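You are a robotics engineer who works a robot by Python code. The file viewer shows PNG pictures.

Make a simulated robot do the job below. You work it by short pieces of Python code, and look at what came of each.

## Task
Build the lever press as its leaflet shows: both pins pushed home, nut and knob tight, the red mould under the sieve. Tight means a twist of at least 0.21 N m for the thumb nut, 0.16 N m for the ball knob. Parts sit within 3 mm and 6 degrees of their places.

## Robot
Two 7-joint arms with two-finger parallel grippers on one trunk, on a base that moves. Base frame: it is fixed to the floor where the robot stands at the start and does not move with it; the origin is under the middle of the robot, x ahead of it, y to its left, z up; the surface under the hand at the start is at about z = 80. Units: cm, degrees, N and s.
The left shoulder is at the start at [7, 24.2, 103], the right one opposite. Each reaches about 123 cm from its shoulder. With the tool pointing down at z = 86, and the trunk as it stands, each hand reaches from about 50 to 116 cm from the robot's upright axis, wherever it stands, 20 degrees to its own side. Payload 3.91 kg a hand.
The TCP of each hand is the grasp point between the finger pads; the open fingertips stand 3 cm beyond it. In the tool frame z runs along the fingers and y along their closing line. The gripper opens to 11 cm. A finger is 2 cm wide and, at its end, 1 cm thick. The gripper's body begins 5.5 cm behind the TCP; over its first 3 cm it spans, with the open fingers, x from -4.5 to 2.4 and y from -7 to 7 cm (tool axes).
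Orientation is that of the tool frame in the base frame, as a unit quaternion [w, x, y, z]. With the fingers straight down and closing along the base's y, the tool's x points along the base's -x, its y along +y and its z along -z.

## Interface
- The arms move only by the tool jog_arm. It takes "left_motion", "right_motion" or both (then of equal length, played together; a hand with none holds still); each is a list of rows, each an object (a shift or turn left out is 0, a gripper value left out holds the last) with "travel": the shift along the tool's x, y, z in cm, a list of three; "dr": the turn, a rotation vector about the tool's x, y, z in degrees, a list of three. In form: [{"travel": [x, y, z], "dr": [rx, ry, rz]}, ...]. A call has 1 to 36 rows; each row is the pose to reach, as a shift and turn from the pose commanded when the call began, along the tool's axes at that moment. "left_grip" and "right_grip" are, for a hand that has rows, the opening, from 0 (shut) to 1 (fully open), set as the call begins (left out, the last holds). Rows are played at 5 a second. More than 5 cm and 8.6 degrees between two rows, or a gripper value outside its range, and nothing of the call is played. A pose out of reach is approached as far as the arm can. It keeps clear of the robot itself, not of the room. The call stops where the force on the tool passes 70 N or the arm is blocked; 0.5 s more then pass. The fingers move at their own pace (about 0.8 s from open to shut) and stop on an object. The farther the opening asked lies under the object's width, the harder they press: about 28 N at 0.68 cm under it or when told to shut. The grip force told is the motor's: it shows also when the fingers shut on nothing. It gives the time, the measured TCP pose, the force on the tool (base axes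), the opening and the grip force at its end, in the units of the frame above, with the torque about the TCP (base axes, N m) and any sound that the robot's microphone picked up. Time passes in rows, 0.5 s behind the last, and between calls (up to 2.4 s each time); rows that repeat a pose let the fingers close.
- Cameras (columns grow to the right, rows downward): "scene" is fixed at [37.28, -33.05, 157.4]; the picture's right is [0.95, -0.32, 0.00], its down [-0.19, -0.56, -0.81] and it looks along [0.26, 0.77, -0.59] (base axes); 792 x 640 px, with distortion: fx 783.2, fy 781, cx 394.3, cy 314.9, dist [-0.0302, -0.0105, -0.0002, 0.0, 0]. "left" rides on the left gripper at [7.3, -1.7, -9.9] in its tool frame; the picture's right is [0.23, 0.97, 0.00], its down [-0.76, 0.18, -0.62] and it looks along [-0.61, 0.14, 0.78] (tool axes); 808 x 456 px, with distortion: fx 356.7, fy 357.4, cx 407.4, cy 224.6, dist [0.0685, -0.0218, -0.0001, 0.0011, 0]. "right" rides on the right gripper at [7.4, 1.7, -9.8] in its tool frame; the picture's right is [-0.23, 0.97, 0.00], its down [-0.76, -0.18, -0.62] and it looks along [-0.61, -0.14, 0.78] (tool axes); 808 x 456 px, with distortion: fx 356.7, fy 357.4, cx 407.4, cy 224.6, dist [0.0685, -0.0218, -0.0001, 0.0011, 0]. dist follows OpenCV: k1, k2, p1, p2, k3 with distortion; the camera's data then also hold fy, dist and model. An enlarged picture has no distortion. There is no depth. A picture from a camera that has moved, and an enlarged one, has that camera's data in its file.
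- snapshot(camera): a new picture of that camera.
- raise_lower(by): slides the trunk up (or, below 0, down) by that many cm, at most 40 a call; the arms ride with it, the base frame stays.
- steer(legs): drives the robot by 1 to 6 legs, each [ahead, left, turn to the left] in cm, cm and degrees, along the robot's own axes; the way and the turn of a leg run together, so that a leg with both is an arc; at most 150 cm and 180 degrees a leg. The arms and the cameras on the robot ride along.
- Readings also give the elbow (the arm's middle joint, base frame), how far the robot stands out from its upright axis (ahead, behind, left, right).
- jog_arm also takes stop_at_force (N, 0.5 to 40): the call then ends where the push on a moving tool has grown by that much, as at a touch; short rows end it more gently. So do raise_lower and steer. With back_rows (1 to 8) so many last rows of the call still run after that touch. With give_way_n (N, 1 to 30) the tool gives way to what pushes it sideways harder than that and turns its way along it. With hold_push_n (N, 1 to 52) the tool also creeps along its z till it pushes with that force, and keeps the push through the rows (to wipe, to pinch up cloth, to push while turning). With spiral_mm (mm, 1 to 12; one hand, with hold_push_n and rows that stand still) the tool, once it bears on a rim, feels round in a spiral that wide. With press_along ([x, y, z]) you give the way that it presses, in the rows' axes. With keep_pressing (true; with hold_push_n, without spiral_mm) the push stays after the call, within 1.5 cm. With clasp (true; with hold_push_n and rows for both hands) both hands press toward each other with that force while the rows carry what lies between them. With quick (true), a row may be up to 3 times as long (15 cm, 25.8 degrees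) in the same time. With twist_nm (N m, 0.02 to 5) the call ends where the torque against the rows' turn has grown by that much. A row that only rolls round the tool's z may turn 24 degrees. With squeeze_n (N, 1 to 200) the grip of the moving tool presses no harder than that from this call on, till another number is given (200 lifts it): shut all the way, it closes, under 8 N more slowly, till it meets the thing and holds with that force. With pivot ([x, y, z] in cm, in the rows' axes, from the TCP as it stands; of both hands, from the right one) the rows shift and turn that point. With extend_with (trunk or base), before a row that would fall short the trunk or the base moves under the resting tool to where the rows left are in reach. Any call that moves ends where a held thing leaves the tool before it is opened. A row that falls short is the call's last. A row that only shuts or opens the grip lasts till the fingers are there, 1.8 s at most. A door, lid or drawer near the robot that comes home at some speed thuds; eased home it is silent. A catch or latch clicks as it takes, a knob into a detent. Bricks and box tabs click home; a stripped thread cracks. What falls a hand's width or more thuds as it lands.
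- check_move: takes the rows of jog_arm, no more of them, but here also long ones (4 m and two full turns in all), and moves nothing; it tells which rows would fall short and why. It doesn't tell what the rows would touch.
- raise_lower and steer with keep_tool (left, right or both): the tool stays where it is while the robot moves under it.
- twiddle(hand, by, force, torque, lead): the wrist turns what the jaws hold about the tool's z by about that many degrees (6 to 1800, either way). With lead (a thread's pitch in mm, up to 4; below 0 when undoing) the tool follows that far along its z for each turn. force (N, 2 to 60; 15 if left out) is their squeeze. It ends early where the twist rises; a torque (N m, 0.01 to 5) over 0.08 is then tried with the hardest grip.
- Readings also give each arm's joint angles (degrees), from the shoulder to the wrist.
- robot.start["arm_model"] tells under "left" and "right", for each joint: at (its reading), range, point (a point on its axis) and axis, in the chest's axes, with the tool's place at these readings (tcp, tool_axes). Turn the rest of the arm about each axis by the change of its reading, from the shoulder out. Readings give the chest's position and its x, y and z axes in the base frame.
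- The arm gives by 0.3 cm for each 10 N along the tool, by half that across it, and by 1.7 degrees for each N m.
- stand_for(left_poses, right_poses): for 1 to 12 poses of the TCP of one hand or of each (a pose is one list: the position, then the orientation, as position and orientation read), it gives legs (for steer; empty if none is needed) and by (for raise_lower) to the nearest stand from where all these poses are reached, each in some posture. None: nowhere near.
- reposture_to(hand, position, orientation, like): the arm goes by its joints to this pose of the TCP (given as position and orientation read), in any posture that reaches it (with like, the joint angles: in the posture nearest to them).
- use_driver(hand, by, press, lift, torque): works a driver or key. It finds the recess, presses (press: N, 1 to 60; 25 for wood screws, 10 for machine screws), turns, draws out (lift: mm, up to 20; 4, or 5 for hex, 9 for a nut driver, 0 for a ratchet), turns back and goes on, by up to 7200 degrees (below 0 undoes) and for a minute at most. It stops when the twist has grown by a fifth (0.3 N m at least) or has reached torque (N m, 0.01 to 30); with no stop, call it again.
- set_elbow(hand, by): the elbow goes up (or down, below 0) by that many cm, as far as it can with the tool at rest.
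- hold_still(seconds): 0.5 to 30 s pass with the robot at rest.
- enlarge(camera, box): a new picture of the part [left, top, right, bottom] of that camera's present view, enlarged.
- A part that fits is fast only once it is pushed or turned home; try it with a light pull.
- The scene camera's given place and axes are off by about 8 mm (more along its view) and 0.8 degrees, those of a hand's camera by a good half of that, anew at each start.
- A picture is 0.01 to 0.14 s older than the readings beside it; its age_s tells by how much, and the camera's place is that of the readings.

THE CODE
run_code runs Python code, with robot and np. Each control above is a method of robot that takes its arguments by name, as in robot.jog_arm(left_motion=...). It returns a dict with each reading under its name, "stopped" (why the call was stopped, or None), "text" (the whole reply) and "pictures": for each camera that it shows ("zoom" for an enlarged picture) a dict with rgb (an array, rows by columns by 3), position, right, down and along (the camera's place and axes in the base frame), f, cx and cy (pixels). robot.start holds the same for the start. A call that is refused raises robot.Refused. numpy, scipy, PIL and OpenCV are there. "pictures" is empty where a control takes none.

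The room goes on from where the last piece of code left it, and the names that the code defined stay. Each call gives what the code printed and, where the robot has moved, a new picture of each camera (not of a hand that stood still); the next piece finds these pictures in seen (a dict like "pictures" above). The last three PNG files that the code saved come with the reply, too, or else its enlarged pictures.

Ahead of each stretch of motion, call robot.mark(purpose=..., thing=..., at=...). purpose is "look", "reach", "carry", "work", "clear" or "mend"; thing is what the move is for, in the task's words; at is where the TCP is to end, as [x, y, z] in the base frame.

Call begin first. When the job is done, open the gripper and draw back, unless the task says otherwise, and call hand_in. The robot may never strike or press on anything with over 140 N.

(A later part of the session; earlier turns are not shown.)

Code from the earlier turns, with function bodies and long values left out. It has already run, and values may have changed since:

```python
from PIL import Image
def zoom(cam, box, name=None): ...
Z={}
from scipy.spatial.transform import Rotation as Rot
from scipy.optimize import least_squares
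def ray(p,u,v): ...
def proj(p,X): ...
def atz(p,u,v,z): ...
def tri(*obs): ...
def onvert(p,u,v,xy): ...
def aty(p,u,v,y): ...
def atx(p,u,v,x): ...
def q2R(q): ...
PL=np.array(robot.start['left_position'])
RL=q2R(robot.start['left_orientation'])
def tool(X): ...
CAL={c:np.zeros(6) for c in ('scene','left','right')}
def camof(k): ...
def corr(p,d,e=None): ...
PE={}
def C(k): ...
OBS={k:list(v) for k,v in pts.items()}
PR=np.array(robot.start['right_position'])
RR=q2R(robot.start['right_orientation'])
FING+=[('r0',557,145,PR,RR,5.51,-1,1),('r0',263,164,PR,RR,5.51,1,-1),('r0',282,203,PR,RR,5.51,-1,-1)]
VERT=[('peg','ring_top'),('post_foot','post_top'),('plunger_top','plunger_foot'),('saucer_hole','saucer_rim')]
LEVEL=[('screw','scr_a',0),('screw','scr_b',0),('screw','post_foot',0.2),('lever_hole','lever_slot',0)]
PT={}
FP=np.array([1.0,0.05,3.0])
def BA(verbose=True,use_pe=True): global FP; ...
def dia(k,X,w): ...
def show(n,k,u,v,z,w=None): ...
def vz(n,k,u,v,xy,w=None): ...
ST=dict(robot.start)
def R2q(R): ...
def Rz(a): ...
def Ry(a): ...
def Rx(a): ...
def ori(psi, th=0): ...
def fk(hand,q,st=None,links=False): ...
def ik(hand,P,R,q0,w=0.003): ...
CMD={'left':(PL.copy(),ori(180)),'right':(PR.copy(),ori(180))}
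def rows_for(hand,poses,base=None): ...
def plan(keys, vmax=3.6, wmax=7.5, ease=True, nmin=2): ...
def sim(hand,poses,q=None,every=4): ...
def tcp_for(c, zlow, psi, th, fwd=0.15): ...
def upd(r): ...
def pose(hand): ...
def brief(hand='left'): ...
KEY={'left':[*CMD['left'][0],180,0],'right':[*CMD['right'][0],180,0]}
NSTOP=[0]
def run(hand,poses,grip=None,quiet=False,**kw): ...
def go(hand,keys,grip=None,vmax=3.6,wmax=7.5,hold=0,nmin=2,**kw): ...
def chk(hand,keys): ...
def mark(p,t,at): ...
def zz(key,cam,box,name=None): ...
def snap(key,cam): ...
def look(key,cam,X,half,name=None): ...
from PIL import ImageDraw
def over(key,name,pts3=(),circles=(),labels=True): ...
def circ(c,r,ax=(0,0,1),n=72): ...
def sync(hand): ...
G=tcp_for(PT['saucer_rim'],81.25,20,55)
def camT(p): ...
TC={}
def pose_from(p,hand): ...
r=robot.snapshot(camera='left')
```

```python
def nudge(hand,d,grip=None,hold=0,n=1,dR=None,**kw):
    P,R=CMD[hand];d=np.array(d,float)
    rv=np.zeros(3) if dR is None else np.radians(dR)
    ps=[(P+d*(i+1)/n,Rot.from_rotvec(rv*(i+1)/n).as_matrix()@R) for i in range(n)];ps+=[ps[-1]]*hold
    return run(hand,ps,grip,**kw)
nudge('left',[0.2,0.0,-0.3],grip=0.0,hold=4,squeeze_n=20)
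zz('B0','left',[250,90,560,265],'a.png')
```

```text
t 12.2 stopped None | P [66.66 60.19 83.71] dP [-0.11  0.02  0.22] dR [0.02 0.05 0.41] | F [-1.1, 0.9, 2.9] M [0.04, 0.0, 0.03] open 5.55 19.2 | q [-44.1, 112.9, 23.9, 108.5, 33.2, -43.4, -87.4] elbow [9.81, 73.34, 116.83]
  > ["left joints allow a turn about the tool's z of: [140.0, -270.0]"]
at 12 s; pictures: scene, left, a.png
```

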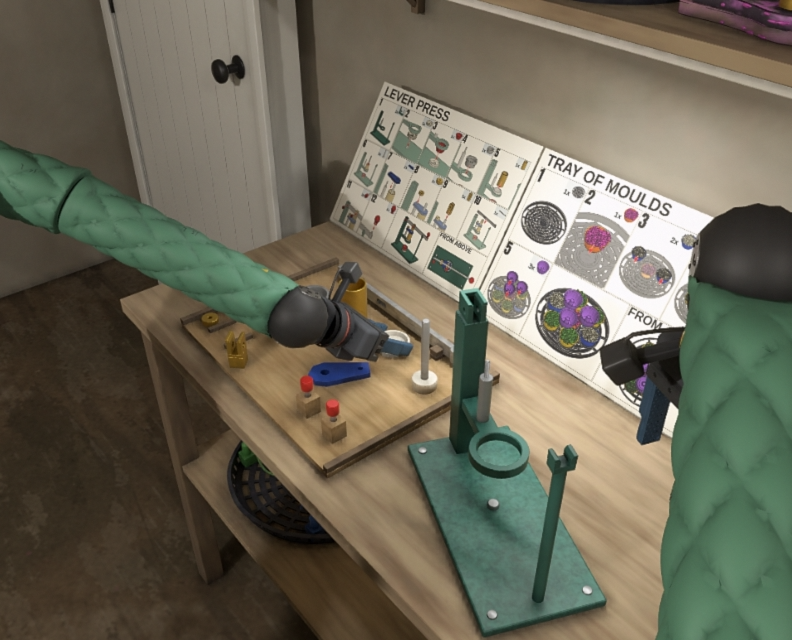

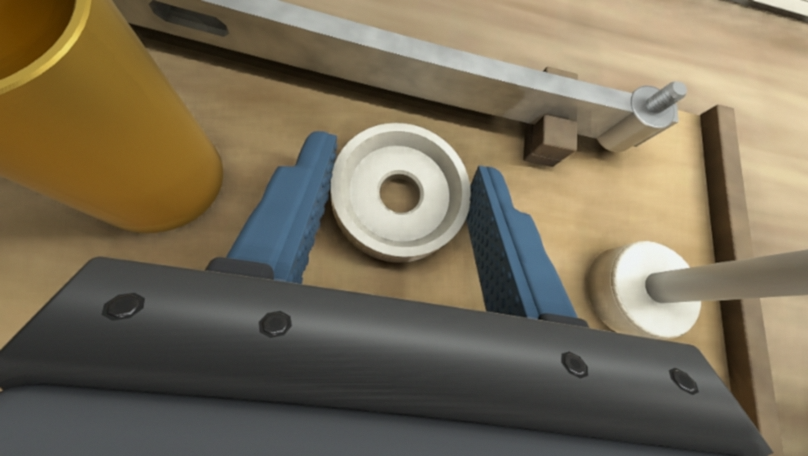

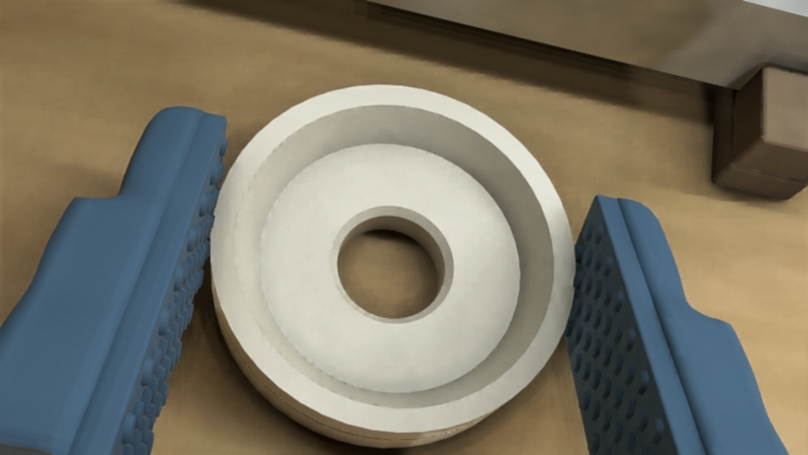

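```python
U=np.array([np.cos(np.radians(86.9)),np.sin(np.radians(86.9)),0]);N=np.array([U[1],-U[0],0]);O=np.r_[PT['peg'][:2],0]
def F(u,n,z): return O+u*U+n*N+[0,0,z]
OB={'plunger':('c',PT['plunger_top'],0.6,81,93.2),'plunger_h':('c',PT['plunger_top'],1.95,81,82.6),'barrel':('c',PT['barrel_top'],2.27,81,88.8),
'sieve':('c',PT['sieve_rim'],3,81,83.4),'mould':('c',[51.2,71.5],3,81,83.5),'knob':('c',[46.9,77.7],1.8,81,85.6),'clevis':('c',[43.8,64.4],1.7,81,87),
'pin1':('c',[51.8,50.1],1.0,81,86.6),'pin2':('c',[54,44],1.0,81,86.6),'blk1':('c',[51.8,50.1],1.8,81,84),'blk2':('c',[54,44],1.8,81,84),'nut':('c',[41.1,77.2],1.5,81,82),
'blue':('c',[56,57],2.6,81,81.85),'blue2':('c',[60.5,56.3],2.3,81,81.85),
'ring':('c',O,3.65,89.85,91.2),'stud':('c',F(5.5,0,0),0.9,91,99),'stud2':('c',F(5.5,0,0),0.3,91,102),'column':('c',F(11,0,0),2.1,81,106.3),'post':('c',PT['post_top'],0.7,81,102),'rest':('c',PT['post_top'],1.5,102,104.6),
'arm1':('c',F(5,0,0),1.4,88.5,91.2),'arm2':('c',F(7.5,0,0),1.4,88.5,91.2),'floor':('c',[60,45],70,70,81.1)}
for i,t in enumerate(np.linspace(0,1,25)): OB['lever%d'%i]=('c',PT['lever_stud']*(1-t)+np.array([65.5,83,0])*t,0.8,81,83.7 if i else 85)
def boxpts(lo,hi,s=0.8):
    g=[np.linspace(a,b,max(2,int((b-a)/s)+2)) for a,b in zip(lo,hi)];return np.array(np.meshgrid(*g)).reshape(3,-1).T
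def gripper_pts(op,hand='left'):
    h=op/2;L={}
    L['finger']=np.vstack([boxpts([-1,h,0.3],[1,h+1,3],.5),boxpts([-1,h,-4.2],[1,h+1.5,0.3],.5),boxpts([-1.2,h,-5.5],[1.2,h+1.7,-4.2])]);L['finger']=np.vstack([L['finger'],L['finger']*[1,-1,1]])
    L['rail']=boxpts([-2.4,-7,-7.7],[2.4,7,-5.5]);L['body']=np.vstack([boxpts([-2.4,-6,-10.5],[2.4,6,-7.7]),boxpts([-4.5,-2.5,-9.5],[-2.4,2.5,-5.5]),boxpts([-3.3,-3.3,-15],[3.3,3.3,-10.5],1.2)])
    sy=-1.7 if hand=='left' else 1.7
    L['cam']=np.vstack([boxpts([5.8,sy-1.8,-12.7],[9.7,sy+1.8,-9.2]),boxpts([3,sy-1,-13],[6,sy+1,-11])])
    s=np.random.default_rng(0).normal(size=(200,3));L['wrist']=s/np.linalg.norm(s,axis=1)[:,None]*5+[0,0,-19]
    return L
def clear(poses,op,held=None,skip=(),hand='left',thr=1.5):
    L=gripper_pts(op,hand)
    if held is not None: L['held']=held
    best={}
    for i,(P,R) in enumerate(poses):
        for ln,X in L.items():
            W=P+X@R.T
            for on,(t,c,r,z0,z1) in OB.items():
                if on.startswith(tuple(skip)) and skip: continue
                dr=np.hypot(W[:,0]-c[0],W[:,1]-c[1])-r;dz=np.maximum(z0-W[:,2],W[:,2]-z1)
                d=np.where((dr>0)|(dz>0),np.hypot(np.maximum(dr,0),np.maximum(dz,0)),np.maximum(dr,dz)).min()
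                k=(ln,on.rstrip('0123456789') if on.startswith('lever') else on)
                if d<thr and d<best.get(k,(9,))[0]: best[k]=(round(float(d),2),i)
    print('clearances',best,'of',len(poses))
def pl(hand,keys,**kw): return plan([[*CMD[hand][0],*KEY[hand][3:]]]+[list(k) for k in keys],**kw)
P,R=pose('left');held=(np.vstack([circ(PT['saucer_rim'],2.8,n=24),circ(PT['saucer_rim']-[0,0,1.25],2.8,n=24)])-P)@R
SAU=R.T@(PT['saucer_rim']-P);print(SAU)
CMD['left']=(P,ori(20,55))
Gp=np.r_[PT['peg'][:2],82.2+0.2+1.0]-ori(-3,55)@SAU;print(Gp)
keys=[[*(P+[-0.6,-0.3,3]),20,55],[61.5,56,91.5,16,55],[59.5,42,92,4,55],[60,30,89.5,-2,55],[61.5,25.5,86,-3,55]]
clear(pl('left',keys+[[*Gp,-3,55]],vmax=1.5),5.55,held);chk('left',keys+[[*Gp,-3,55]])
```

```text
[-0.32  0.    2.23]
[68.11 25.06 84.94]
clearances {('finger', 'floor'): (0.95, 0), ('held', 'floor'): (0.7, 0), ('rail', 'ring'): (1.12, 34)} of 35
every row is in reach
at 12 s; pictures: scene
```

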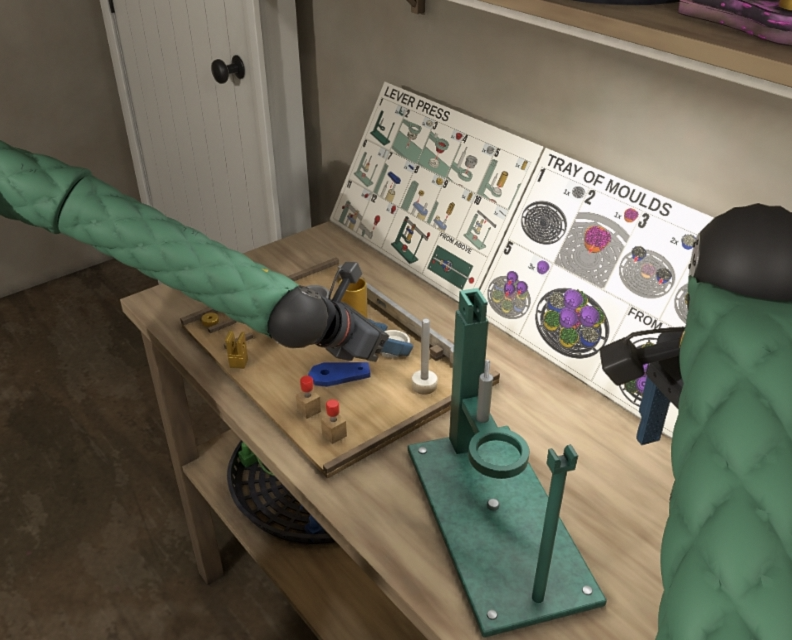

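```python
sync('left')
mark('carry','white saucer onto the peg',Gp-[0,0,1])
go('left',keys,vmax=3.2)
zz('B1','left',[220,0,600,270]);over('B1','a.png',['peg','ring_top'],[(PT['ring_top'],3.64),(PT['peg'],0.65)])
look('B2','scene',F(0,-3,84),75);over('B2','b.png',['peg','ring_top'])
```

```text
t 15.7 stopped None | P [61.2  25.55 86.24] dP [-0.3   0.05  0.24] dR [-0.31 -0.02 -0.13] | F [-0.4, 0.0, 0.2] M [-0.02, -0.02, -0.02] open 5.55 19.0 | q [-52.5, 131.0, 37.5, 127.2, 28.1, -51.1, -74.9] elbow [23.04, 63.33, 123.26]
  > ["left joints allow a turn about the tool's z of: [120.0, -260.0]"]
B1 peg 410.5 143.9
B1 ring_top 532.0 -220.7
B2 peg 506.0 357.1
B2 ring_top 535.7 76.3
at 16 s; pictures: scene, left, a.png, b.png
```

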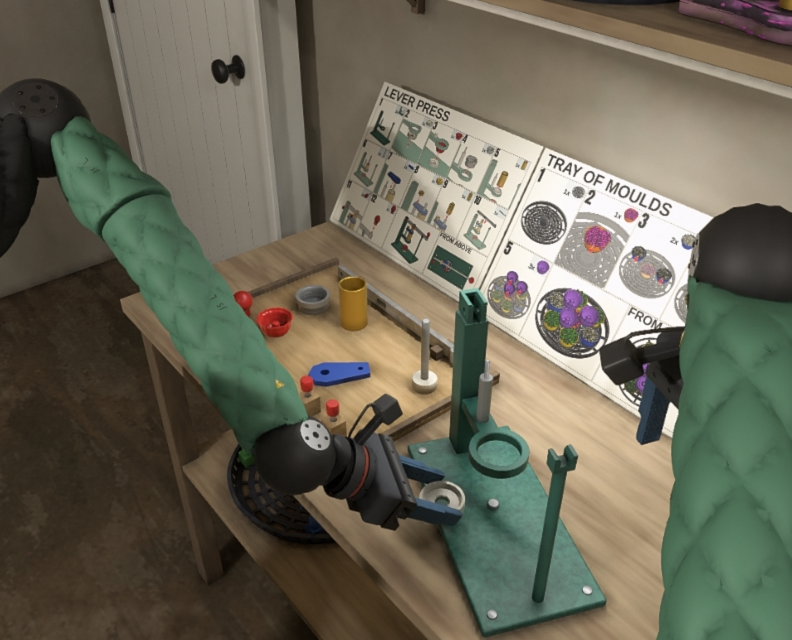

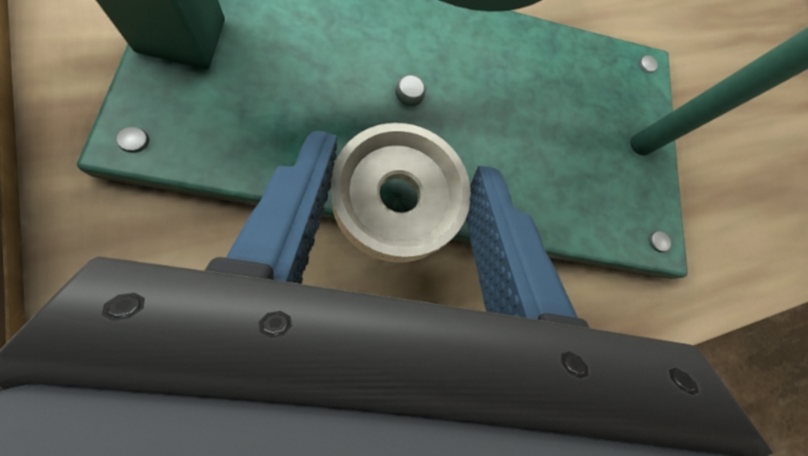

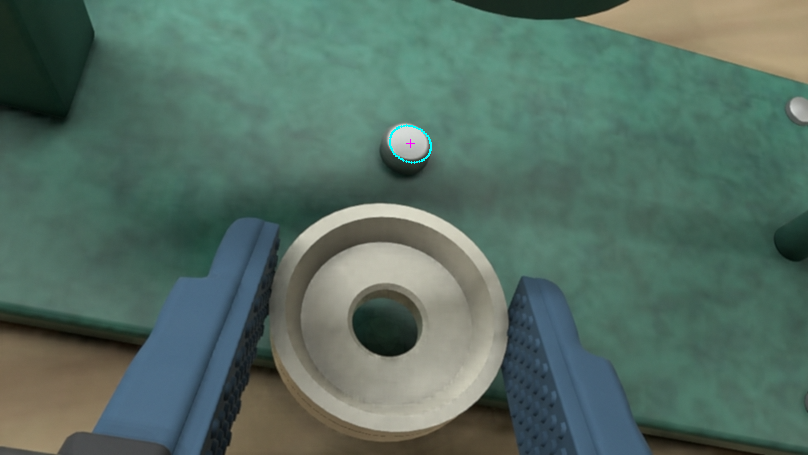

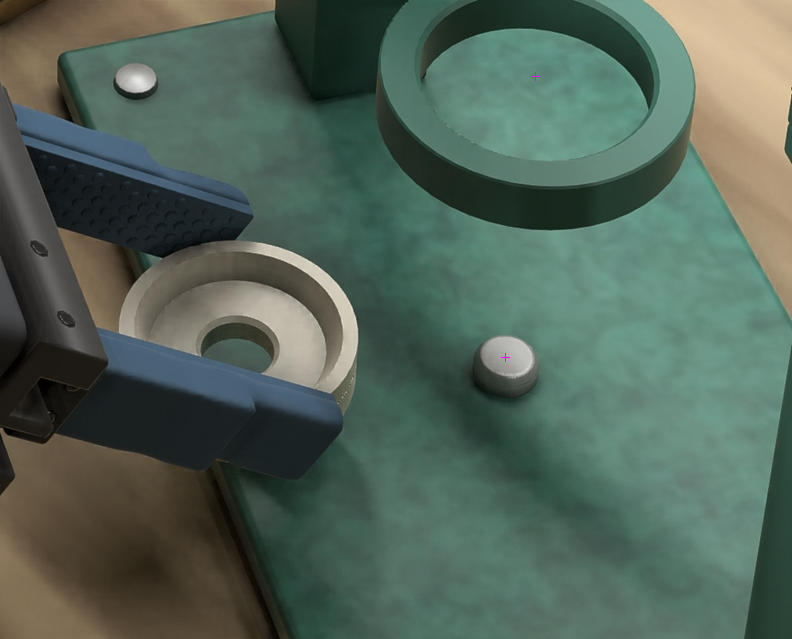

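```python
import inspect
Z['B1f']=dict(seen['left']);Z['B1f']['cam']='left';Z['B1f']['stop']=NSTOP[0]
OBS['peg'].append(('B1',408,142));OBS['screw'].append(('B1f',131,138));OBS['scr_a'].append(('B1f',662,241));OBS['scr_b'].append(('B1f',650,63))
OBS['sau_held']=[('B1',389,317),('B2',239,326)];OBS['sau_held_hole']=[('B1',386.5,320),('B2',238,345)]
OBS['saucer_rim'].append(('t',399,219));OBS['saucer_hole'].append(('t',399,231))
PESIG=np.array([.06,.06,.06,.12,.12,.12])
def BA(verbose=True,show=None):
    global FP
    names=list(OBS)
    stops=sorted({Z[k].get('stop',0) for v in OBS.values() for k,_,_ in v if camof(k)!='scene'})
    for n in names:
        if n not in PT:
            o=[(C(a),u,v) for a,u,v in OBS[n]]
            PT[n]=tri(*o)[0] if len({(camof(a),Z[a].get('stop',0) if camof(a)!='scene' else 0) for a,_,_ in OBS[n]})>1 else atz(*o[0],85)
    x0=np.concatenate([CAL['scene'],CAL['left'],CAL['right'],FP]+[PE.get(s,np.zeros(6)) for s in stops]+[PT[n] for n in names])
    ns=len(stops)
    def unpack(x):
        cal={'scene':x[:6],'left':x[6:12],'right':x[12:18]}
        pe={s:x[21+6*i:27+6*i] for i,s in enumerate(stops)}
        P={n:x[21+6*ns+3*i:24+6*ns+3*i] for i,n in enumerate(names)}
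        return cal,x[18:21],pe,P
    cache={}
    def res(x,det=False):
        cal,fp,pe,P=unpack(x);r=[];D=[]
        def cc(k,pe_on=True):
            d=cal[camof(k)]
            if camof(k)!='scene' and pe_on: d=d+pe[Z[k].get('stop',0)]
            key=(k,d.tobytes())
            if key not in cache: cache[key]=corr({a:b for a,b in Z[k].items() if a!='rgb'},d)
            return cache[key]
        for n in names:
            for k,u,v in OBS[n]:
                e=(proj(cc(k),P[n])[0]-[u,v]);s=1.5 if 'dist' not in Z[k] else 1.0
                r+=list(e/s);D.append((n,k,e))
        for k,u,v,Pp,Rr,h,sx,sy in FING:
            hand=camof(k)
            if hand!='scene': Pp,Rr=pose_from(Z[k],hand)
            X=Pp+Rr@np.array([sx*fp[0],sy*(h+fp[1]),fp[2]])
            e=proj(cc(k,False),X)[0]-[u,v];s=(4 if hand!='scene' else 7) if 'dist' not in Z[k] else 1.5
            r+=list(e/s);D.append(('fing',k,e))
        for a,b in VERT:
            if a in P and b in P: r+=list((P[a]-P[b])[:2]/0.03)
        for a,b,dz in LEVEL:
            if a in P and b in P: r.append((P[a][2]-P[b][2]-dz)/0.04)
        r+=list(cal['scene']/[.6,.6,1.5,.6,.6,.6])+list(cal['left']/[.4,.4,.5,.4,.4,.4])+list(cal['right']/[.4,.4,.7,.4,.4,.4])
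        r+=list((fp-[1,0.05,3])/[.05,.08,.08])
        for s in stops: r+=list(pe[s]/PESIG)
        return D if det else np.array(r)
    s=least_squares(res,x0,loss='soft_l1',f_scale=2.0,max_nfev=12)
    cal,FP,pe,P=unpack(s.x);CAL.update(cal);PT.update(P);PE.update(pe)
    if verbose:
        print('cost %.1f'%s.cost,'FP',FP,*[(c,CAL[c].round(2).tolist()) for c in CAL]);print('PE',{s_:PE[s_].round(2).tolist() for s_ in stops[-4:]})
        for n in (show or names): print(n,PT[n])
        print([(n,k,e.round(1).tolist()) for n,k,e in res(s.x,True) if np.abs(e).max()>(6 if n=='fing' else 2.5)])
TC['left']=(np.array([7.3,-1.7,-9.9]),TC['left'][1]);TC['right']=(np.array([7.4,1.7,-9.8]),TC['right'][1])
import time;t0=time.time();BA();print(time.time()-t0)
print(pose_from(Z['B1'],'left')[0],pose('left')[0],pose('left')[0]+pose('left')[1]@SAU)
```

```text
cost 23.9 FP [0.96 0.05 2.99] ('scene', [0.25, 0.08, -1.95, 0.73, -0.38, -0.01]) ('left', [0.1, -0.06, 0.12, -0.22, 0.05, 0.12]) ('right', [0.15, 0.47, 0.94, -0.68, -0.32, 0.48])
PE {0: [0.0, 0.02, 0.03, -0.09, -0.02, 0.03], 1: [-0.02, -0.02, -0.01, 0.05, -0.04, 0.02], 2: [0.02, 0.05, 0.0, -0.05, 0.01, 0.0], 4: [0.01, -0.02, 0.01, -0.02, 0.03, -0.02]}
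saucer_hole [68.26 60.78 81.73]
saucer_rim [68.24 60.82 82.22]
plunger_top [69.7  49.96 93.26]
barrel_top [64.16 69.15 88.87]
sieve_rim [58.82 76.22 83.44]
blue_small [61.47 56.18 81.86]
peg [69.81 25.03 81.71]
screw [64.69 37.03 81.34]
lever_hole [65.53 81.92 82.86]
lever_slot [69.53 70.77 82.85]
col_hole [ 69.24  36.05 104.32]
ring_top [69.82 25.02 91.18]
scr_a [63.25 10.67 81.34]
scr_b [74.83 10.02 81.33]
corner_b [76.86  8.73 79.31]
post_foot [68.99 10.93 81.14]
post_top [ 68.98  10.93 102.  ]
plunger_foot [69.7  49.96 82.66]
lever_stud [76.44 53.34 84.94]
lever_boss [76.44 53.34 83.7 ]
scr_c [76.3  36.43 81.34]
sau_held [62.91 25.59 84.64]
sau_held_hole [62.97 25.55 84.05]
[('sau_held', 'B1', [0.2, -3.4]), ('sau_held', 'B2', [-2.6, 1.3])]
3.0488784313201904
[61.26 25.63 86.14] [61.2  25.55 86.24] [62.84 25.45 84.7 ]
at 16 s; pictures: none, as the robot has not moved
```

```python
O=np.r_[PT['peg'][:2],0]
sync('left');P,R=CMD['left']
d=np.r_[(PT['peg']-PT['sau_held_hole'])[:2],-1.25]
run('left',[(P+d*np.array([a,a,b]),R) for a,b in ((0.25,.35),(0.6,.75),(0.88,.95),(1,1))])
X=PT['sau_held']+d
look('C1','scene',X,50);over('C1','a.png',['peg',X,PT['sau_held_hole']+d],[(X,2.78),(PT['sau_held_hole']+d,0.93)])
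look('C2','left',X,150);over('C2','b.png',['peg',X])
```

```text
t 16.8 stopped None | P [68.28 25.12 85.03] dP [0.24 0.1  0.04] dR [ 0.06  0.2  -0.11] | F [0.0, -0.6, 0.5] M [-0.01, 0.02, 0.0] open 5.55 18.4 | q [-55.9, 135.7, 38.6, 118.0, 29.5, -46.0, -75.1] elbow [27.25, 60.53, 123.3]
  > ["left joints allow a turn about the tool's z of: [110.0, -260.0]"]
C1 peg 389.6 391.4
C2 peg 389.2 259.1
at 17 s; pictures: scene, left, a.png, b.png
```

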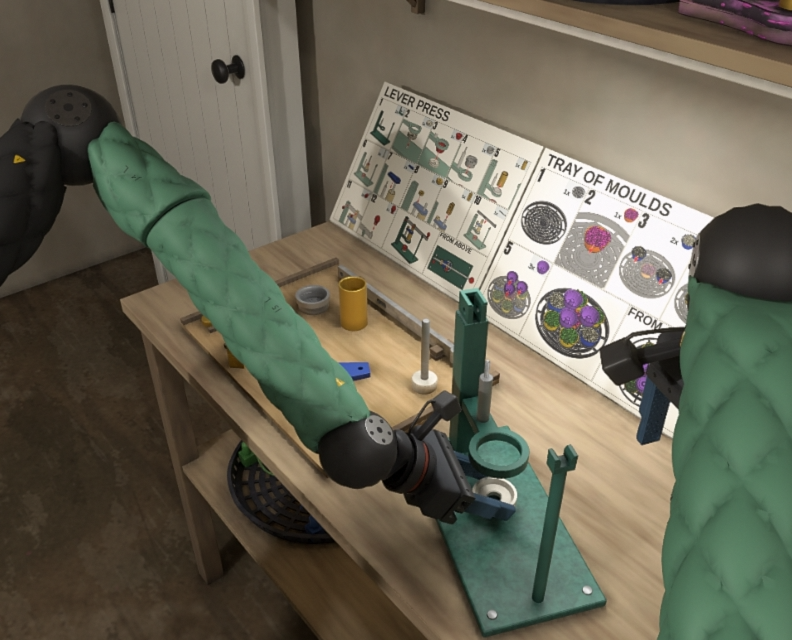

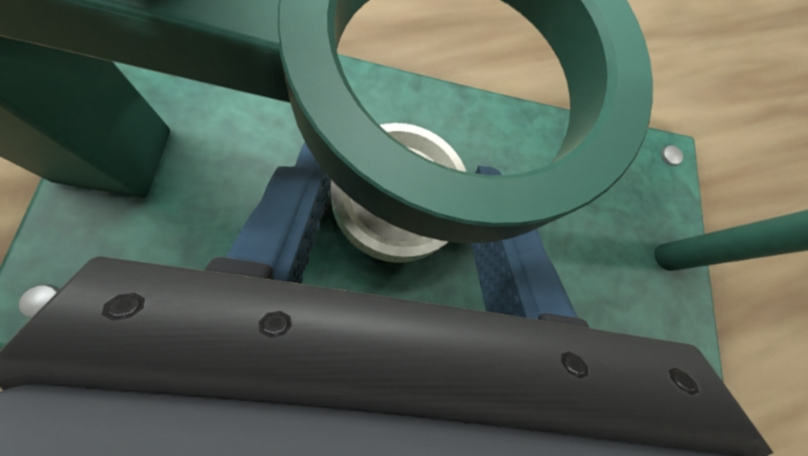

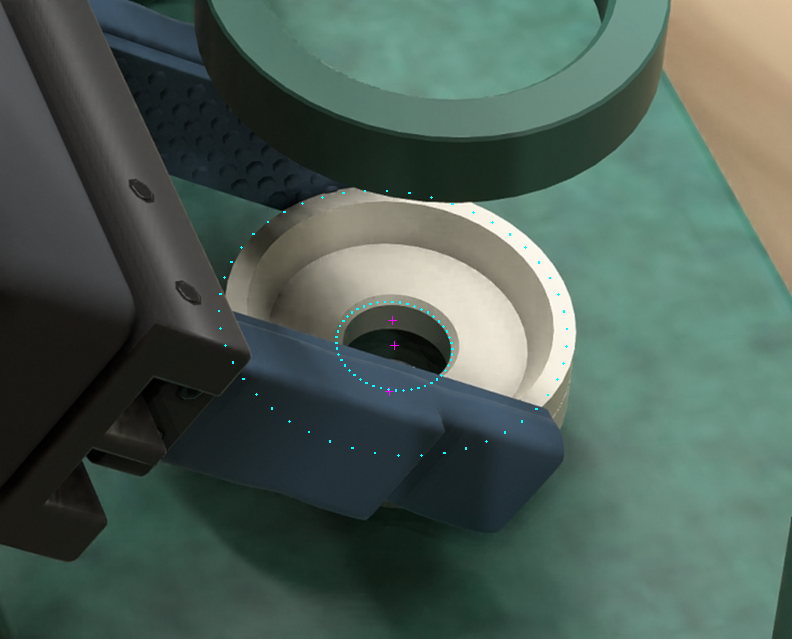

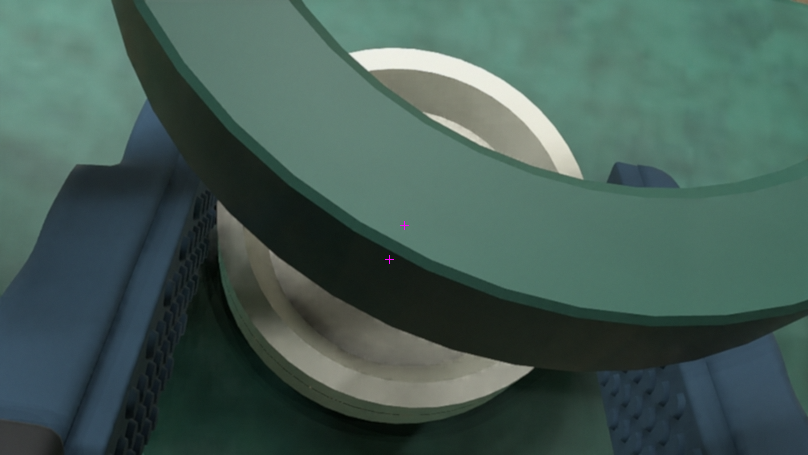

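```python
snap('C3','left');over('C3','c.png',['ring_top'],[(PT['ring_top'],3.6),(PT['ring_top'],2.66),(PT['ring_top']-[0,0,1.2],3.6)])
e=atz(C('C1'),398.5,339,(PT['sau_held_hole']+d)[2]+0.04)-(PT['sau_held_hole']+d);print(e)
P,R=CMD['left']
run('left',[(P+np.array([-e[0],-e[1],z]),R) for z in (-0.2,-0.45,-0.7,-0.9,-1.1,-1.25)],stop_at_force=5)
look('C4','scene',X,50,'a.png')
```

```text
C3 ring_top 473.0 40.1
[0.11 0.08 0.04]
t 18.7 stopped stopped in row 6 (left hand): the force on the tool changed by as much as was asked; the commanded pose now lies on the row's line, as far along as the tool got | P [68.16 25.1  83.9 ] dP [0.23 0.15 0.16] dR [ 0.2  -0.16  0.1 ] | F [0.6, -0.1, -0.8] M [0.02, 0.01, -0.01] open 5.55 18.6 | q [-57.0, 135.5, 39.1, 118.1, 28.4, -46.8, -74.7] elbow [27.25, 60.26, 122.42]
  > ["left joints allow a turn about the tool's z of: [110.0, -250.0]", "stopped in row 6 (left hand): the force on the tool changed by as much as was asked; the commanded pose now lies on the row's line, as far along as the tool got"]
at 19 s; pictures: scene, left, c.png, a.png
```

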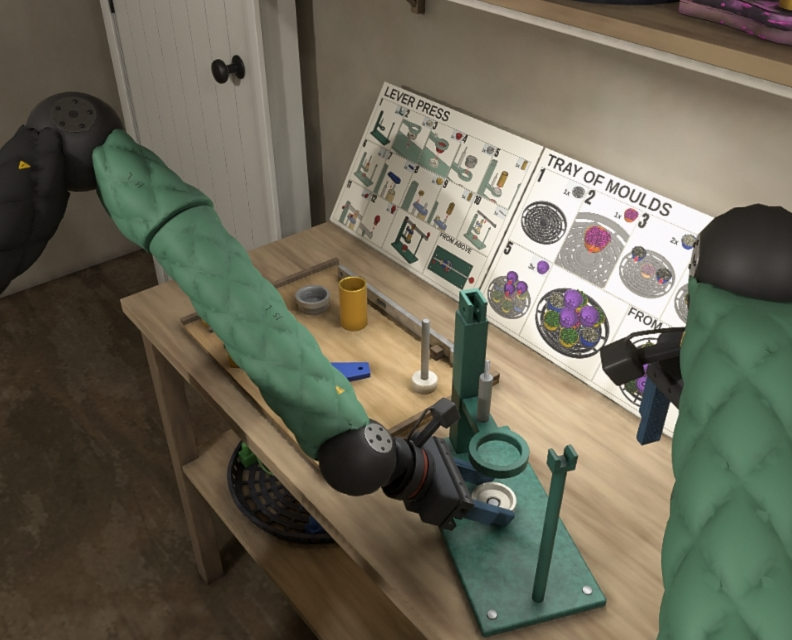

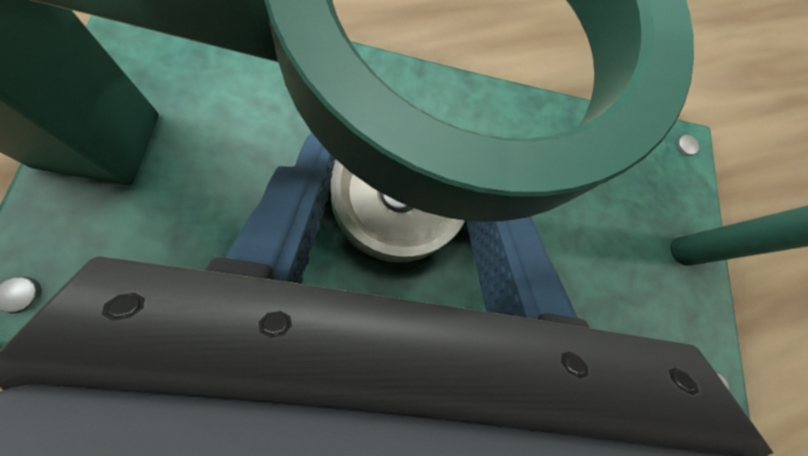

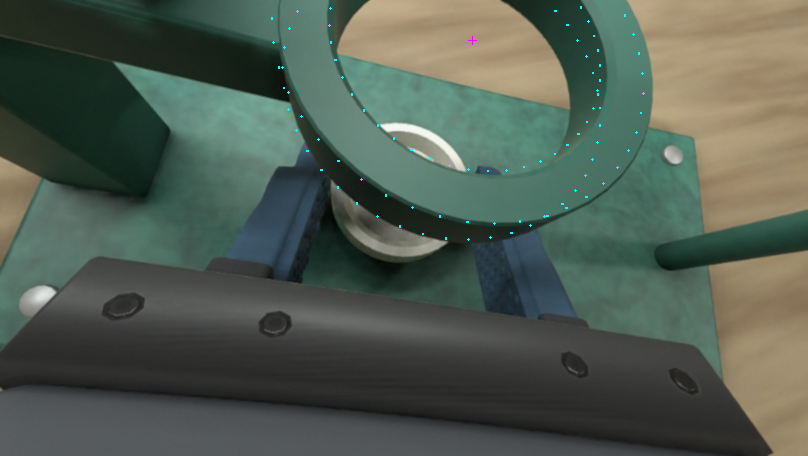

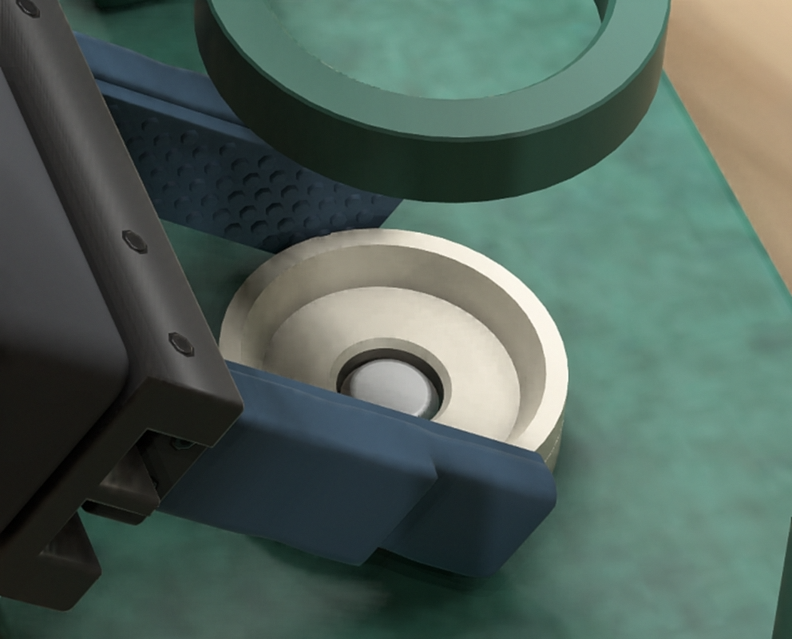

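```python
zt=80.95
m=show('mould bot','s1',554,363,zt,150);MO=vz('mould rim','s1',547,290,m,217)
k=show('knob bot','s1',360,269,zt,82);KN=vz('knob c','s1',349,189,k,129)
n_=show('nut bot','s1',157,316,zt,106);NU=vz('nut top','s1',153,288,n_,106)
cb=[show('clevis base','s1',u,v,zt) for u,v in [(272,592),(361,599),(385,545)]]
vz('clevis top','s1',247,428,cb[0]);vz('clevis step','s1',261,513,cb[0]);vz('clevis step2','s1',263,531,cb[0]);vz('clevis hole','s1',358,454,(cb[1]+cb[2])/2)
CL=(cb[0]+cb[2])/2;print(CL)
bl=[show('blocks','s3',u,v,zt) for u,v in [(141,395),(194,446),(280,404),(289,543),(349,600),(438,553)]]
p1=(bl[0]+bl[2])/2;p2=(bl[3]+bl[5])/2
vz('blk top','s3',201,307,p1);P1=vz('pin1 top','s3',192,208,p1,77);vz('pin1 head bot','s3',197,262,p1,75)
vz('blk top','s3',356,455,p2);P2=vz('pin2 top','s3',350,354,p2,80);vz('pin2 head bot','s3',353,409,p2,78);vz('pin2 shaft','s3',356,450,p2,35)
```

```text
mould bot [51.24 71.54 80.95] dia 4.14
mould rim [51.28 71.54 83.42] err 0.03 dia 5.92
knob bot [46.92 77.75 80.95] dia 2.33
knob c [46.93 77.75 83.69] err 0.01 dia 3.62
nut bot [41.16 77.3  80.95] dia 2.97
nut top [41.18 77.3  81.91] err 0.02 dia 2.95
clevis base [42.34 64.02 80.95] 
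clevis base [44.47 63.   80.95] 
clevis base [45.45 65.02 80.95] 
clevis top [42.38 64.02 86.26] err 0.04 
clevis step [42.38 64.02 83.54] err 0.04 
clevis step2 [42.36 64.02 82.96] err 0.02 
clevis hole [45.01 64.01 84.8 ] err 0.05 
[43.89 64.52 80.95]
blocks [50.33 50.89 80.95] 
blocks [51.13 48.72 80.95] 
blocks [53.43 49.5  80.95] 
blocks [52.47 44.8  80.95] 
blocks [53.32 42.55 80.95] 
blocks [55.67 43.37 80.95] 
blk top [51.86 50.2  83.9 ] err 0.03 
pin1 top [51.85 50.2  86.97] err 0.03 dia 1.80
pin1 head bot [51.86 50.2  85.31] err 0.03 dia 1.77
blk top [54.04 44.09 83.88] err 0.03 
pin2 top [54.06 44.09 86.96] err 0.01 dia 1.80
pin2 head bot [54.04 44.09 85.3 ] err 0.03 dia 1.77
pin2 shaft [54.05 44.09 84.04] err 0.02 dia 0.80
at 19 s; pictures: none, as the robot has not moved
```

```python
OB['clevis']=('c',CL,1.65,81,86.5);OB['knob']=('c',KN,1.7,81,85.4);OB['mould']=('c',MO,3,81,83.45);OB['nut']=('c',NU,1.5,81,82)
OB['pin1']=('c',P1,0.9,81,87);OB['pin2']=('c',P2,0.9,81,87)
CT=np.array([0.1,0,2.2])
for th in (52,):
  for psi in (-40,-30,-20,-10,0,20,40,60):
    R=ori(psi,th);print(psi,th,end=' ');clear([(MO-R@CT,R)],7.3,skip=('mould',),thr=2.0)
R=ori(-3,52);clear([(np.r_[O[:2],z]-R@CT,R) for z in (85.6,84.3)],5.9,thr=2)
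```

```text
-40 52 clearances {('finger', 'sieve'): (1.09, 0), ('finger', 'knob'): (1.08, 0), ('finger', 'floor'): (0.96, 0), ('rail', 'knob'): (0.79, 0), ('body', 'knob'): (-0.31, 0)} of 1
-30 52 clearances {('finger', 'sieve'): (1.36, 0), ('finger', 'knob'): (0.58, 0), ('finger', 'floor'): (0.96, 0), ('rail', 'knob'): (0.79, 0), ('body', 'knob'): (0.05, 0)} of 1
-20 52 clearances {('finger', 'sieve'): (1.87, 0), ('finger', 'knob'): (0.21, 0), ('finger', 'floor'): (0.96, 0), ('rail', 'knob'): (0.79, 0), ('rail', 'clevis'): (1.63, 0), ('body', 'knob'): (0.93, 0)} of 1
-10 52 clearances {('finger', 'knob'): (-0.27, 0), ('finger', 'clevis'): (1.2, 0), ('finger', 'floor'): (0.96, 0), ('rail', 'knob'): (0.96, 0), ('rail', 'clevis'): (0.31, 0)} of 1
0 52 clearances {('finger', 'knob'): (-0.4, 0), ('finger', 'clevis'): (0.39, 0), ('finger', 'floor'): (0.96, 0), ('rail', 'knob'): (1.75, 0), ('rail', 'clevis'): (-0.31, 0), ('body', 'clevis'): (1.18, 0)} of 1
20 52 clearances {('finger', 'knob'): (0.47, 0), ('finger', 'clevis'): (1.04, 0), ('finger', 'floor'): (0.96, 0), ('rail', 'clevis'): (0.09, 0), ('body', 'clevis'): (-0.08, 0)} of 1
40 52 clearances {('finger', 'knob'): (1.19, 0), ('finger', 'floor'): (0.96, 0), ('rail', 'clevis'): (0.37, 0), ('body', 'clevis'): (-1.14, 0)} of 1
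60 52 clearances {('finger', 'knob'): (1.3, 0), ('finger', 'clevis'): (1.49, 0), ('finger', 'floor'): (0.96, 0), ('rail', 'clevis'): (0.14, 0), ('body', 'clevis'): (-1.14, 0)} of 1
clearances {('finger', 'ring'): (0.89, 0), ('finger', 'arm1'): (0.55, 0), ('finger', 'arm2'): (1.99, 0), ('rail', 'ring'): (0.95, 1), ('finger', 'floor'): (1.84, 1)} of 2
at 19 s; pictures: none, as the robot has not moved
```

```python
def sdf(o,W):
    if o[0]=='c':
        _,c,r,z0,z1=o;dr=np.hypot(W[:,0]-c[0],W[:,1]-c[1])-r;dz=np.maximum(z0-W[:,2],W[:,2]-z1)
        return np.where((dr>0)|(dz>0),np.hypot(np.maximum(dr,0),np.maximum(dz,0)),np.maximum(dr,dz))
    if o[0]=='s': return np.linalg.norm(W-o[1],axis=1)-o[2]
    _,c,a,hx,hy,z0,z1=o;L=(W-np.r_[c[:2],(z0+z1)/2])@Rz(a);q=np.abs(L)-[hx,hy,(z1-z0)/2]
    return np.linalg.norm(np.maximum(q,0),axis=1)+np.minimum(q.max(1),0)
def clear(poses,op,held=None,skip=(),hand='left',thr=1.5):
    L=gripper_pts(op,hand)
    if held is not None: L['held']=held
    best={}
    for i,(P,R) in enumerate(poses):
        for ln,X in L.items():
            W=P+X@R.T
            for on,o in OB.items():
                if skip and on.startswith(tuple(skip)): continue
                d=sdf(o,W).min()
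                k=ln+'/'+(on.rstrip('0123456789') if on.startswith('lever') else on)
                if d<thr and d<best.get(k,(9,))[0]: best[k]=(round(float(d),2),i)
    print('clear',best,'of',len(poses))
OB['knob']=('s',KN,1.82);OB['clevis']=('b',CL,-25.5,1.2,1.15,81,86.5)
OB['arm1']=('b',F(6.5,0,0),86.9,3.2,1.1,89.2,91.2);OB.pop('arm2')
OB['column']=('b',F(11,0,0),86.9,1.5,1.5,81,106.3)
CT=np.array([-0.1,0,2.3])
for psi in (-110,-90,-70,-50,-35,-25,-18,20,75,90,105):
    R=ori(psi,52);print(psi,end=' ');clear([(MO-R@CT,R)],6.9,skip=('mould','floor'),thr=2.0)
    q=np.array(ST['left_joint angles'])
    for a in np.linspace(0,psi,6): q,e=ik('left',MO-ori(a,52)@CT,ori(a,52),q)
    print('    ',q.round(0),round(e,1),fk('left',q,links=True)[2][3].round(0))
R=ori(-3,52);clear([(np.r_[O[:2],z]-R@CT,R) for z in (85.5,84.3)],5.9,thr=2)
```

```text
-110 clear {'finger/sieve': (1.59, 0), 'finger/knob': (0.2, 0), 'body/sieve': (1.45, 0)} of 1
     [ -48.  128.   -5.   67.   -0.   97. -144.] 0.0 [ 19.  67. 122.]
-90 clear {'finger/sieve': (0.81, 0), 'finger/knob': (0.89, 0), 'rail/knob': (1.23, 0), 'body/knob': (1.48, 0)} of 1
     [ -62.   99.   49.   74.  -31.   90. -105.] 0.0 [  3.  77. 106.]
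-70 clear {'finger/sieve': (0.9, 0), 'finger/knob': (1.75, 0), 'rail/knob': (0.93, 0), 'body/knob': (0.05, 0)} of 1
     [-60.  91.  52.  83. -36.  75. -88.] 0.0 [ -3.  78. 103.]
-50 clear {'finger/sieve': (1.32, 0), 'rail/knob': (0.9, 0), 'body/knob': (-0.11, 0)} of 1
     [ -65.   81.   56.  115.   64.  -26. -171.] 20.5 [-12.  78.  99.]
-35 clear {'finger/sieve': (1.39, 0), 'finger/knob': (1.45, 0), 'rail/knob': (0.94, 0), 'body/knob': (0.21, 0)} of 1
     [ -65.   79.   59.  114.   70.  -32. -171.] 14.0 [-13.  78.  98.]
-25 clear {'finger/sieve': (1.72, 0), 'finger/knob': (1.11, 0), 'rail/knob': (1.07, 0), 'body/knob': (0.96, 0)} of 1
     [ -65.   78.   61.  113.   73.  -35. -171.] 9.5 [-14.  78.  98.]
-18 clear {'finger/knob': (0.8, 0), 'rail/knob': (1.29, 0), 'rail/clevis': (1.45, 0), 'body/knob': (1.71, 0)} of 1
     [ -65.   78.   62.  113.   74.  -36. -171.] 6.3 [-14.  78.  98.]
20 clear {'finger/knob': (0.57, 0), 'finger/clevis': (1.21, 0), 'rail/clevis': (0.24, 0), 'body/clevis': (-0.05, 0)} of 1
     [ -58.   79.   55.  117.   45.  -51. -128.] 0.0 [-13.  78.  97.]
75 clear {'finger/clevis': (1.11, 0), 'rail/clevis': (-0.09, 0), 'body/clevis': (1.26, 0)} of 1
     [-61.  99.  51. 113.  40. -95. -72.] 0.0 [  3.  77. 106.]
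90 clear {'finger/sieve': (1.67, 0), 'finger/clevis': (0.82, 0), 'rail/clevis': (-0.09, 0), 'body/clevis': (1.66, 0)} of 1
     [ -63.  104.   52.  108.   47. -104.  -60.] 0.0 [  7.  76. 108.]
105 clear {'finger/sieve': (1.31, 0), 'rail/clevis': (1.8, 0)} of 1
     [ -65.  108.   53.  102.   56. -111.  -50.] 0.0 [ 11.  74. 109.]
clear {'finger/ring': (0.77, 0), 'finger/arm1': (1.16, 0), 'rail/ring': (0.91, 1)} of 2
at 19 s; pictures: none, as the robot has not moved
```

```python
sync('left');P,R=CMD['left']
def chk(hand,keys,v=8,w=16):
    ps=pl(hand,keys,vmax=v,wmax=w)
    if len(ps)>36: ps=[ps[int(i)] for i in np.linspace(0,len(ps)-1,36).round()]
    print(len(ps),robot.check_move(**{hand+'_motion':rows_for(hand,ps)})['text'])
for psi in (-20,108):
    Gm=MO-ori(psi,52)@CT
    k1=[[*(P+[-3,0.15,1.2]),-3,55],[61,29,89,-3,55],[56,45,94,psi*0.4,53],[*(Gm+[0,-1.0,8]),psi,52],[*Gm,psi,52]]
    k2=[[*(Gm+[0,-1,8]),psi,52],[57,45,94,psi*0.4,52],[60,30,90,-3,52],[62,25.5,87.5,-3,52],[68,25,86.7,-3,52]]
    print(psi,Gm);chk('left',k1);chk('left',k1+k2)
    clear(pl('left',k1,vmax=1.5),6.9,skip=('floor',))
```

```text
-20 [49.63 72.14 84.91]
9 every row is in reach
17 every row is in reach
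clear {'finger/mould': (0.45, 42), 'finger/knob': (0.89, 43), 'rail/knob': (1.23, 43), 'body/knob': (1.48, 43)} of 44
108 [51.82 69.87 84.91]
11 every row is in reach
21 every row is in reach
clear {'finger/mould': (0.45, 40), 'finger/sieve': (1.29, 41)} of 42
at 19 s; pictures: scene
```

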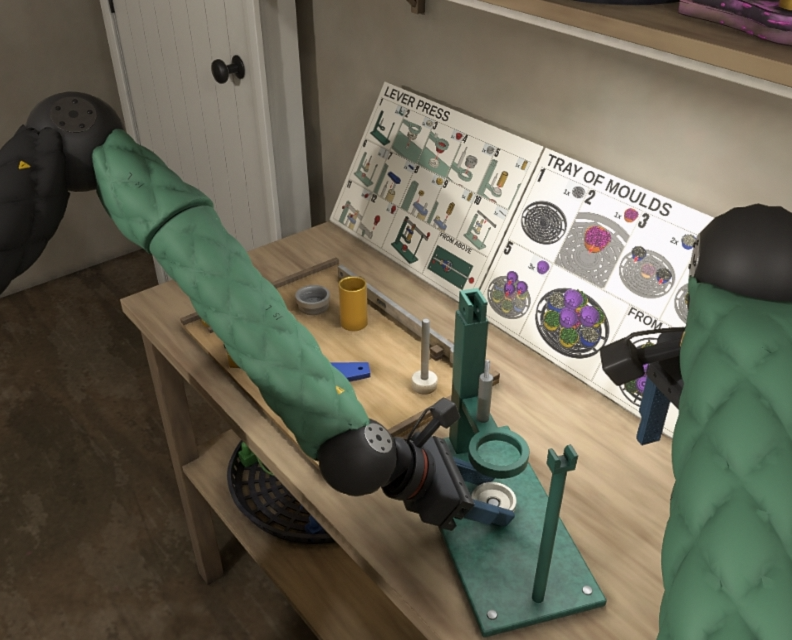

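```python
psi=-22;Gm=MO-ori(psi,52)@CT
mark('clear','white saucer',P+[-3,0.15,1.2])
run('left',[(P,R)]*2,grip=0.625,quiet=True)
k1=[[*(P+[-3,0.15,1.2]),-3,55],[61,29,89,-3,55],[56,45,94,-9,53],[*(Gm+[0.3,-1.5,7.5]),psi,52],[*(Gm+[0,0,4.5]),psi,52]]
clear(pl('left',k1,vmax=1.5),6.9,skip=('floor',))
mark('reach','red mould',Gm)
go('left',k1,vmax=3.4)
snap('D0','left');over('D0','a.png',[MO,KN,CL],[(MO,2.96),(PT['sieve_rim'],2.98)])
look('D1','left',MO,130);over('D1','b.png',[MO],[(MO,2.96)])
look('D2','scene',F(0,0,82),45);over('D2','c.png',['peg'],[(F(0,0,82.45),2.78)])
```

```text
> ["left joints allow a turn about the tool's z of: [110.0, -250.0]"]
clear {} of 40
t 23.7 stopped None | P [49.66 72.27 89.47] dP [0.01 0.08 0.06] dR [-0.01  0.28 -0.23] | F [-0.5, -0.5, -0.2] M [0.01, -0.03, 0.01] open 6.92 0.0 | q [-9.9, 132.4, -36.2, 106.4, 50.1, 28.4, -121.4] elbow [0.86, 65.62, 136.83]
  > ["left joints allow a turn about the tool's z of: [130.0, -300.0]"]
D2 peg 397.8 329.8
at 24 s; pictures: scene, left, a.png, b.png, c.png
```

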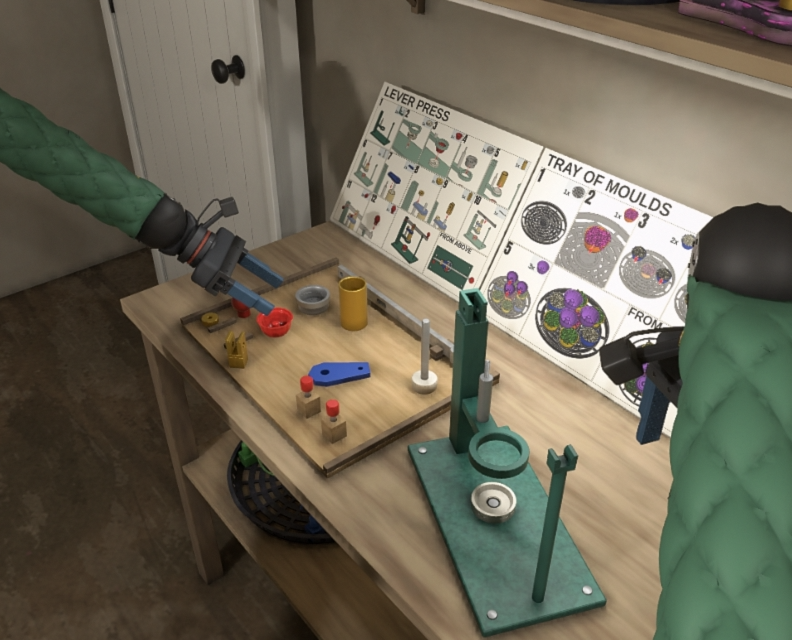

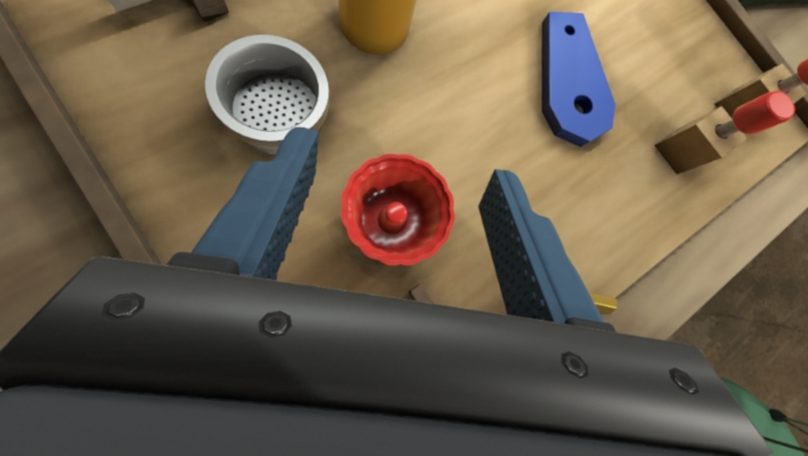

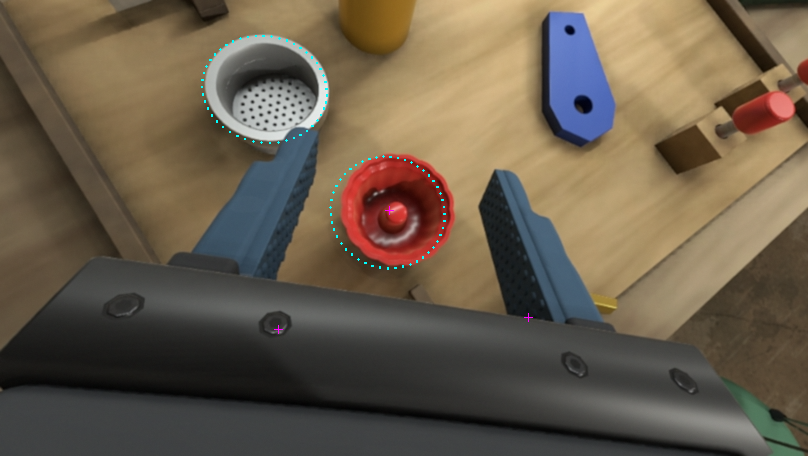

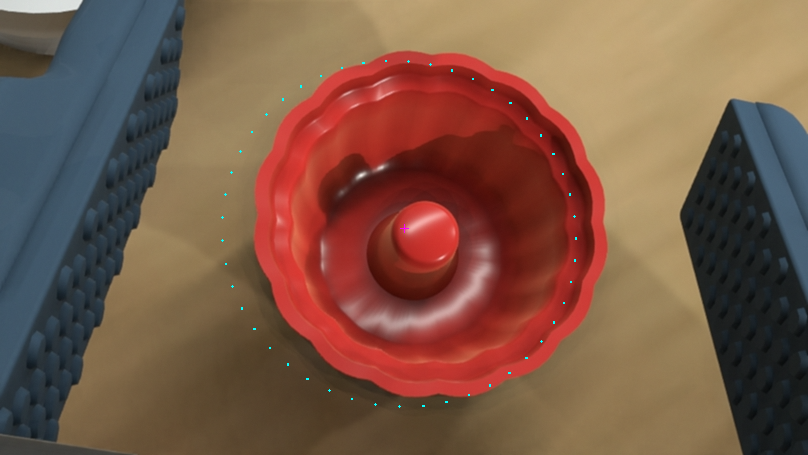

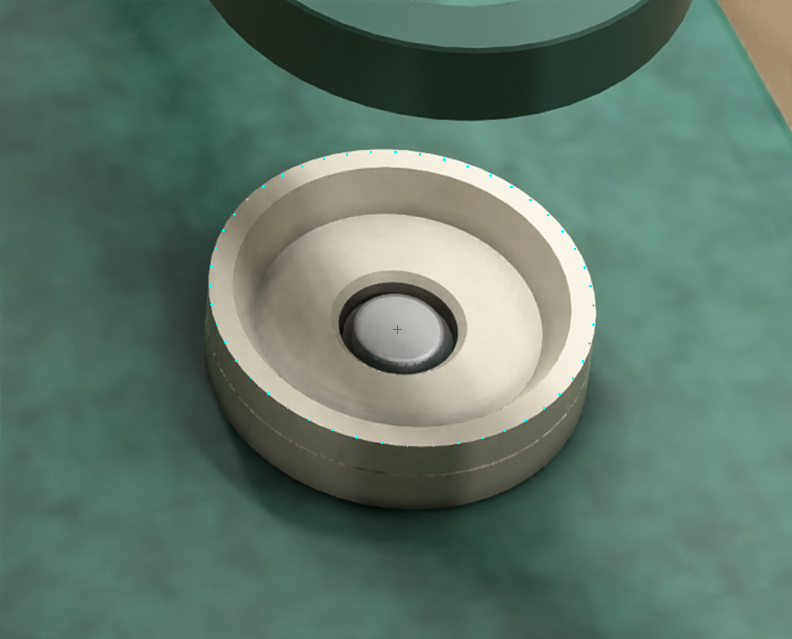

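```python
OBS['mould']=[('D1',430.5,224),('s1',547,290)]
zz('D3','left',[520,0,808,190],'a.png');zz('D4','left',[180,10,380,170]);over('D4','b.png',['sieve_rim'],[(PT['sieve_rim'],2.98)])
BA(show=['mould'])
over('D1','c.png',['mould'],[(PT['mould'],2.93)])
```

```text
D4 sieve_rim 364.7 220.7
cost 24.0 FP [0.96 0.05 2.99] ('scene', [0.25, 0.08, -1.95, 0.73, -0.39, -0.01]) ('left', [0.1, -0.06, 0.12, -0.21, 0.06, 0.12]) ('right', [0.15, 0.47, 0.94, -0.68, -0.32, 0.48])
PE {1: [-0.02, -0.02, -0.01, 0.04, -0.05, 0.02], 2: [0.02, 0.05, 0.01, -0.05, 0.01, 0.0], 4: [0.01, -0.01, 0.01, -0.02, 0.03, -0.02], 8: [-0.0, -0.01, -0.0, 0.01, -0.0, 0.0]}
mould [51.21 71.14 83.69]
[('sau_held', 'B1', [0.2, -3.3]), ('sau_held', 'B2', [-2.6, 1.3])]
D1 mould 430.5 223.9
at 24 s; pictures: a.png, b.png, c.png
```

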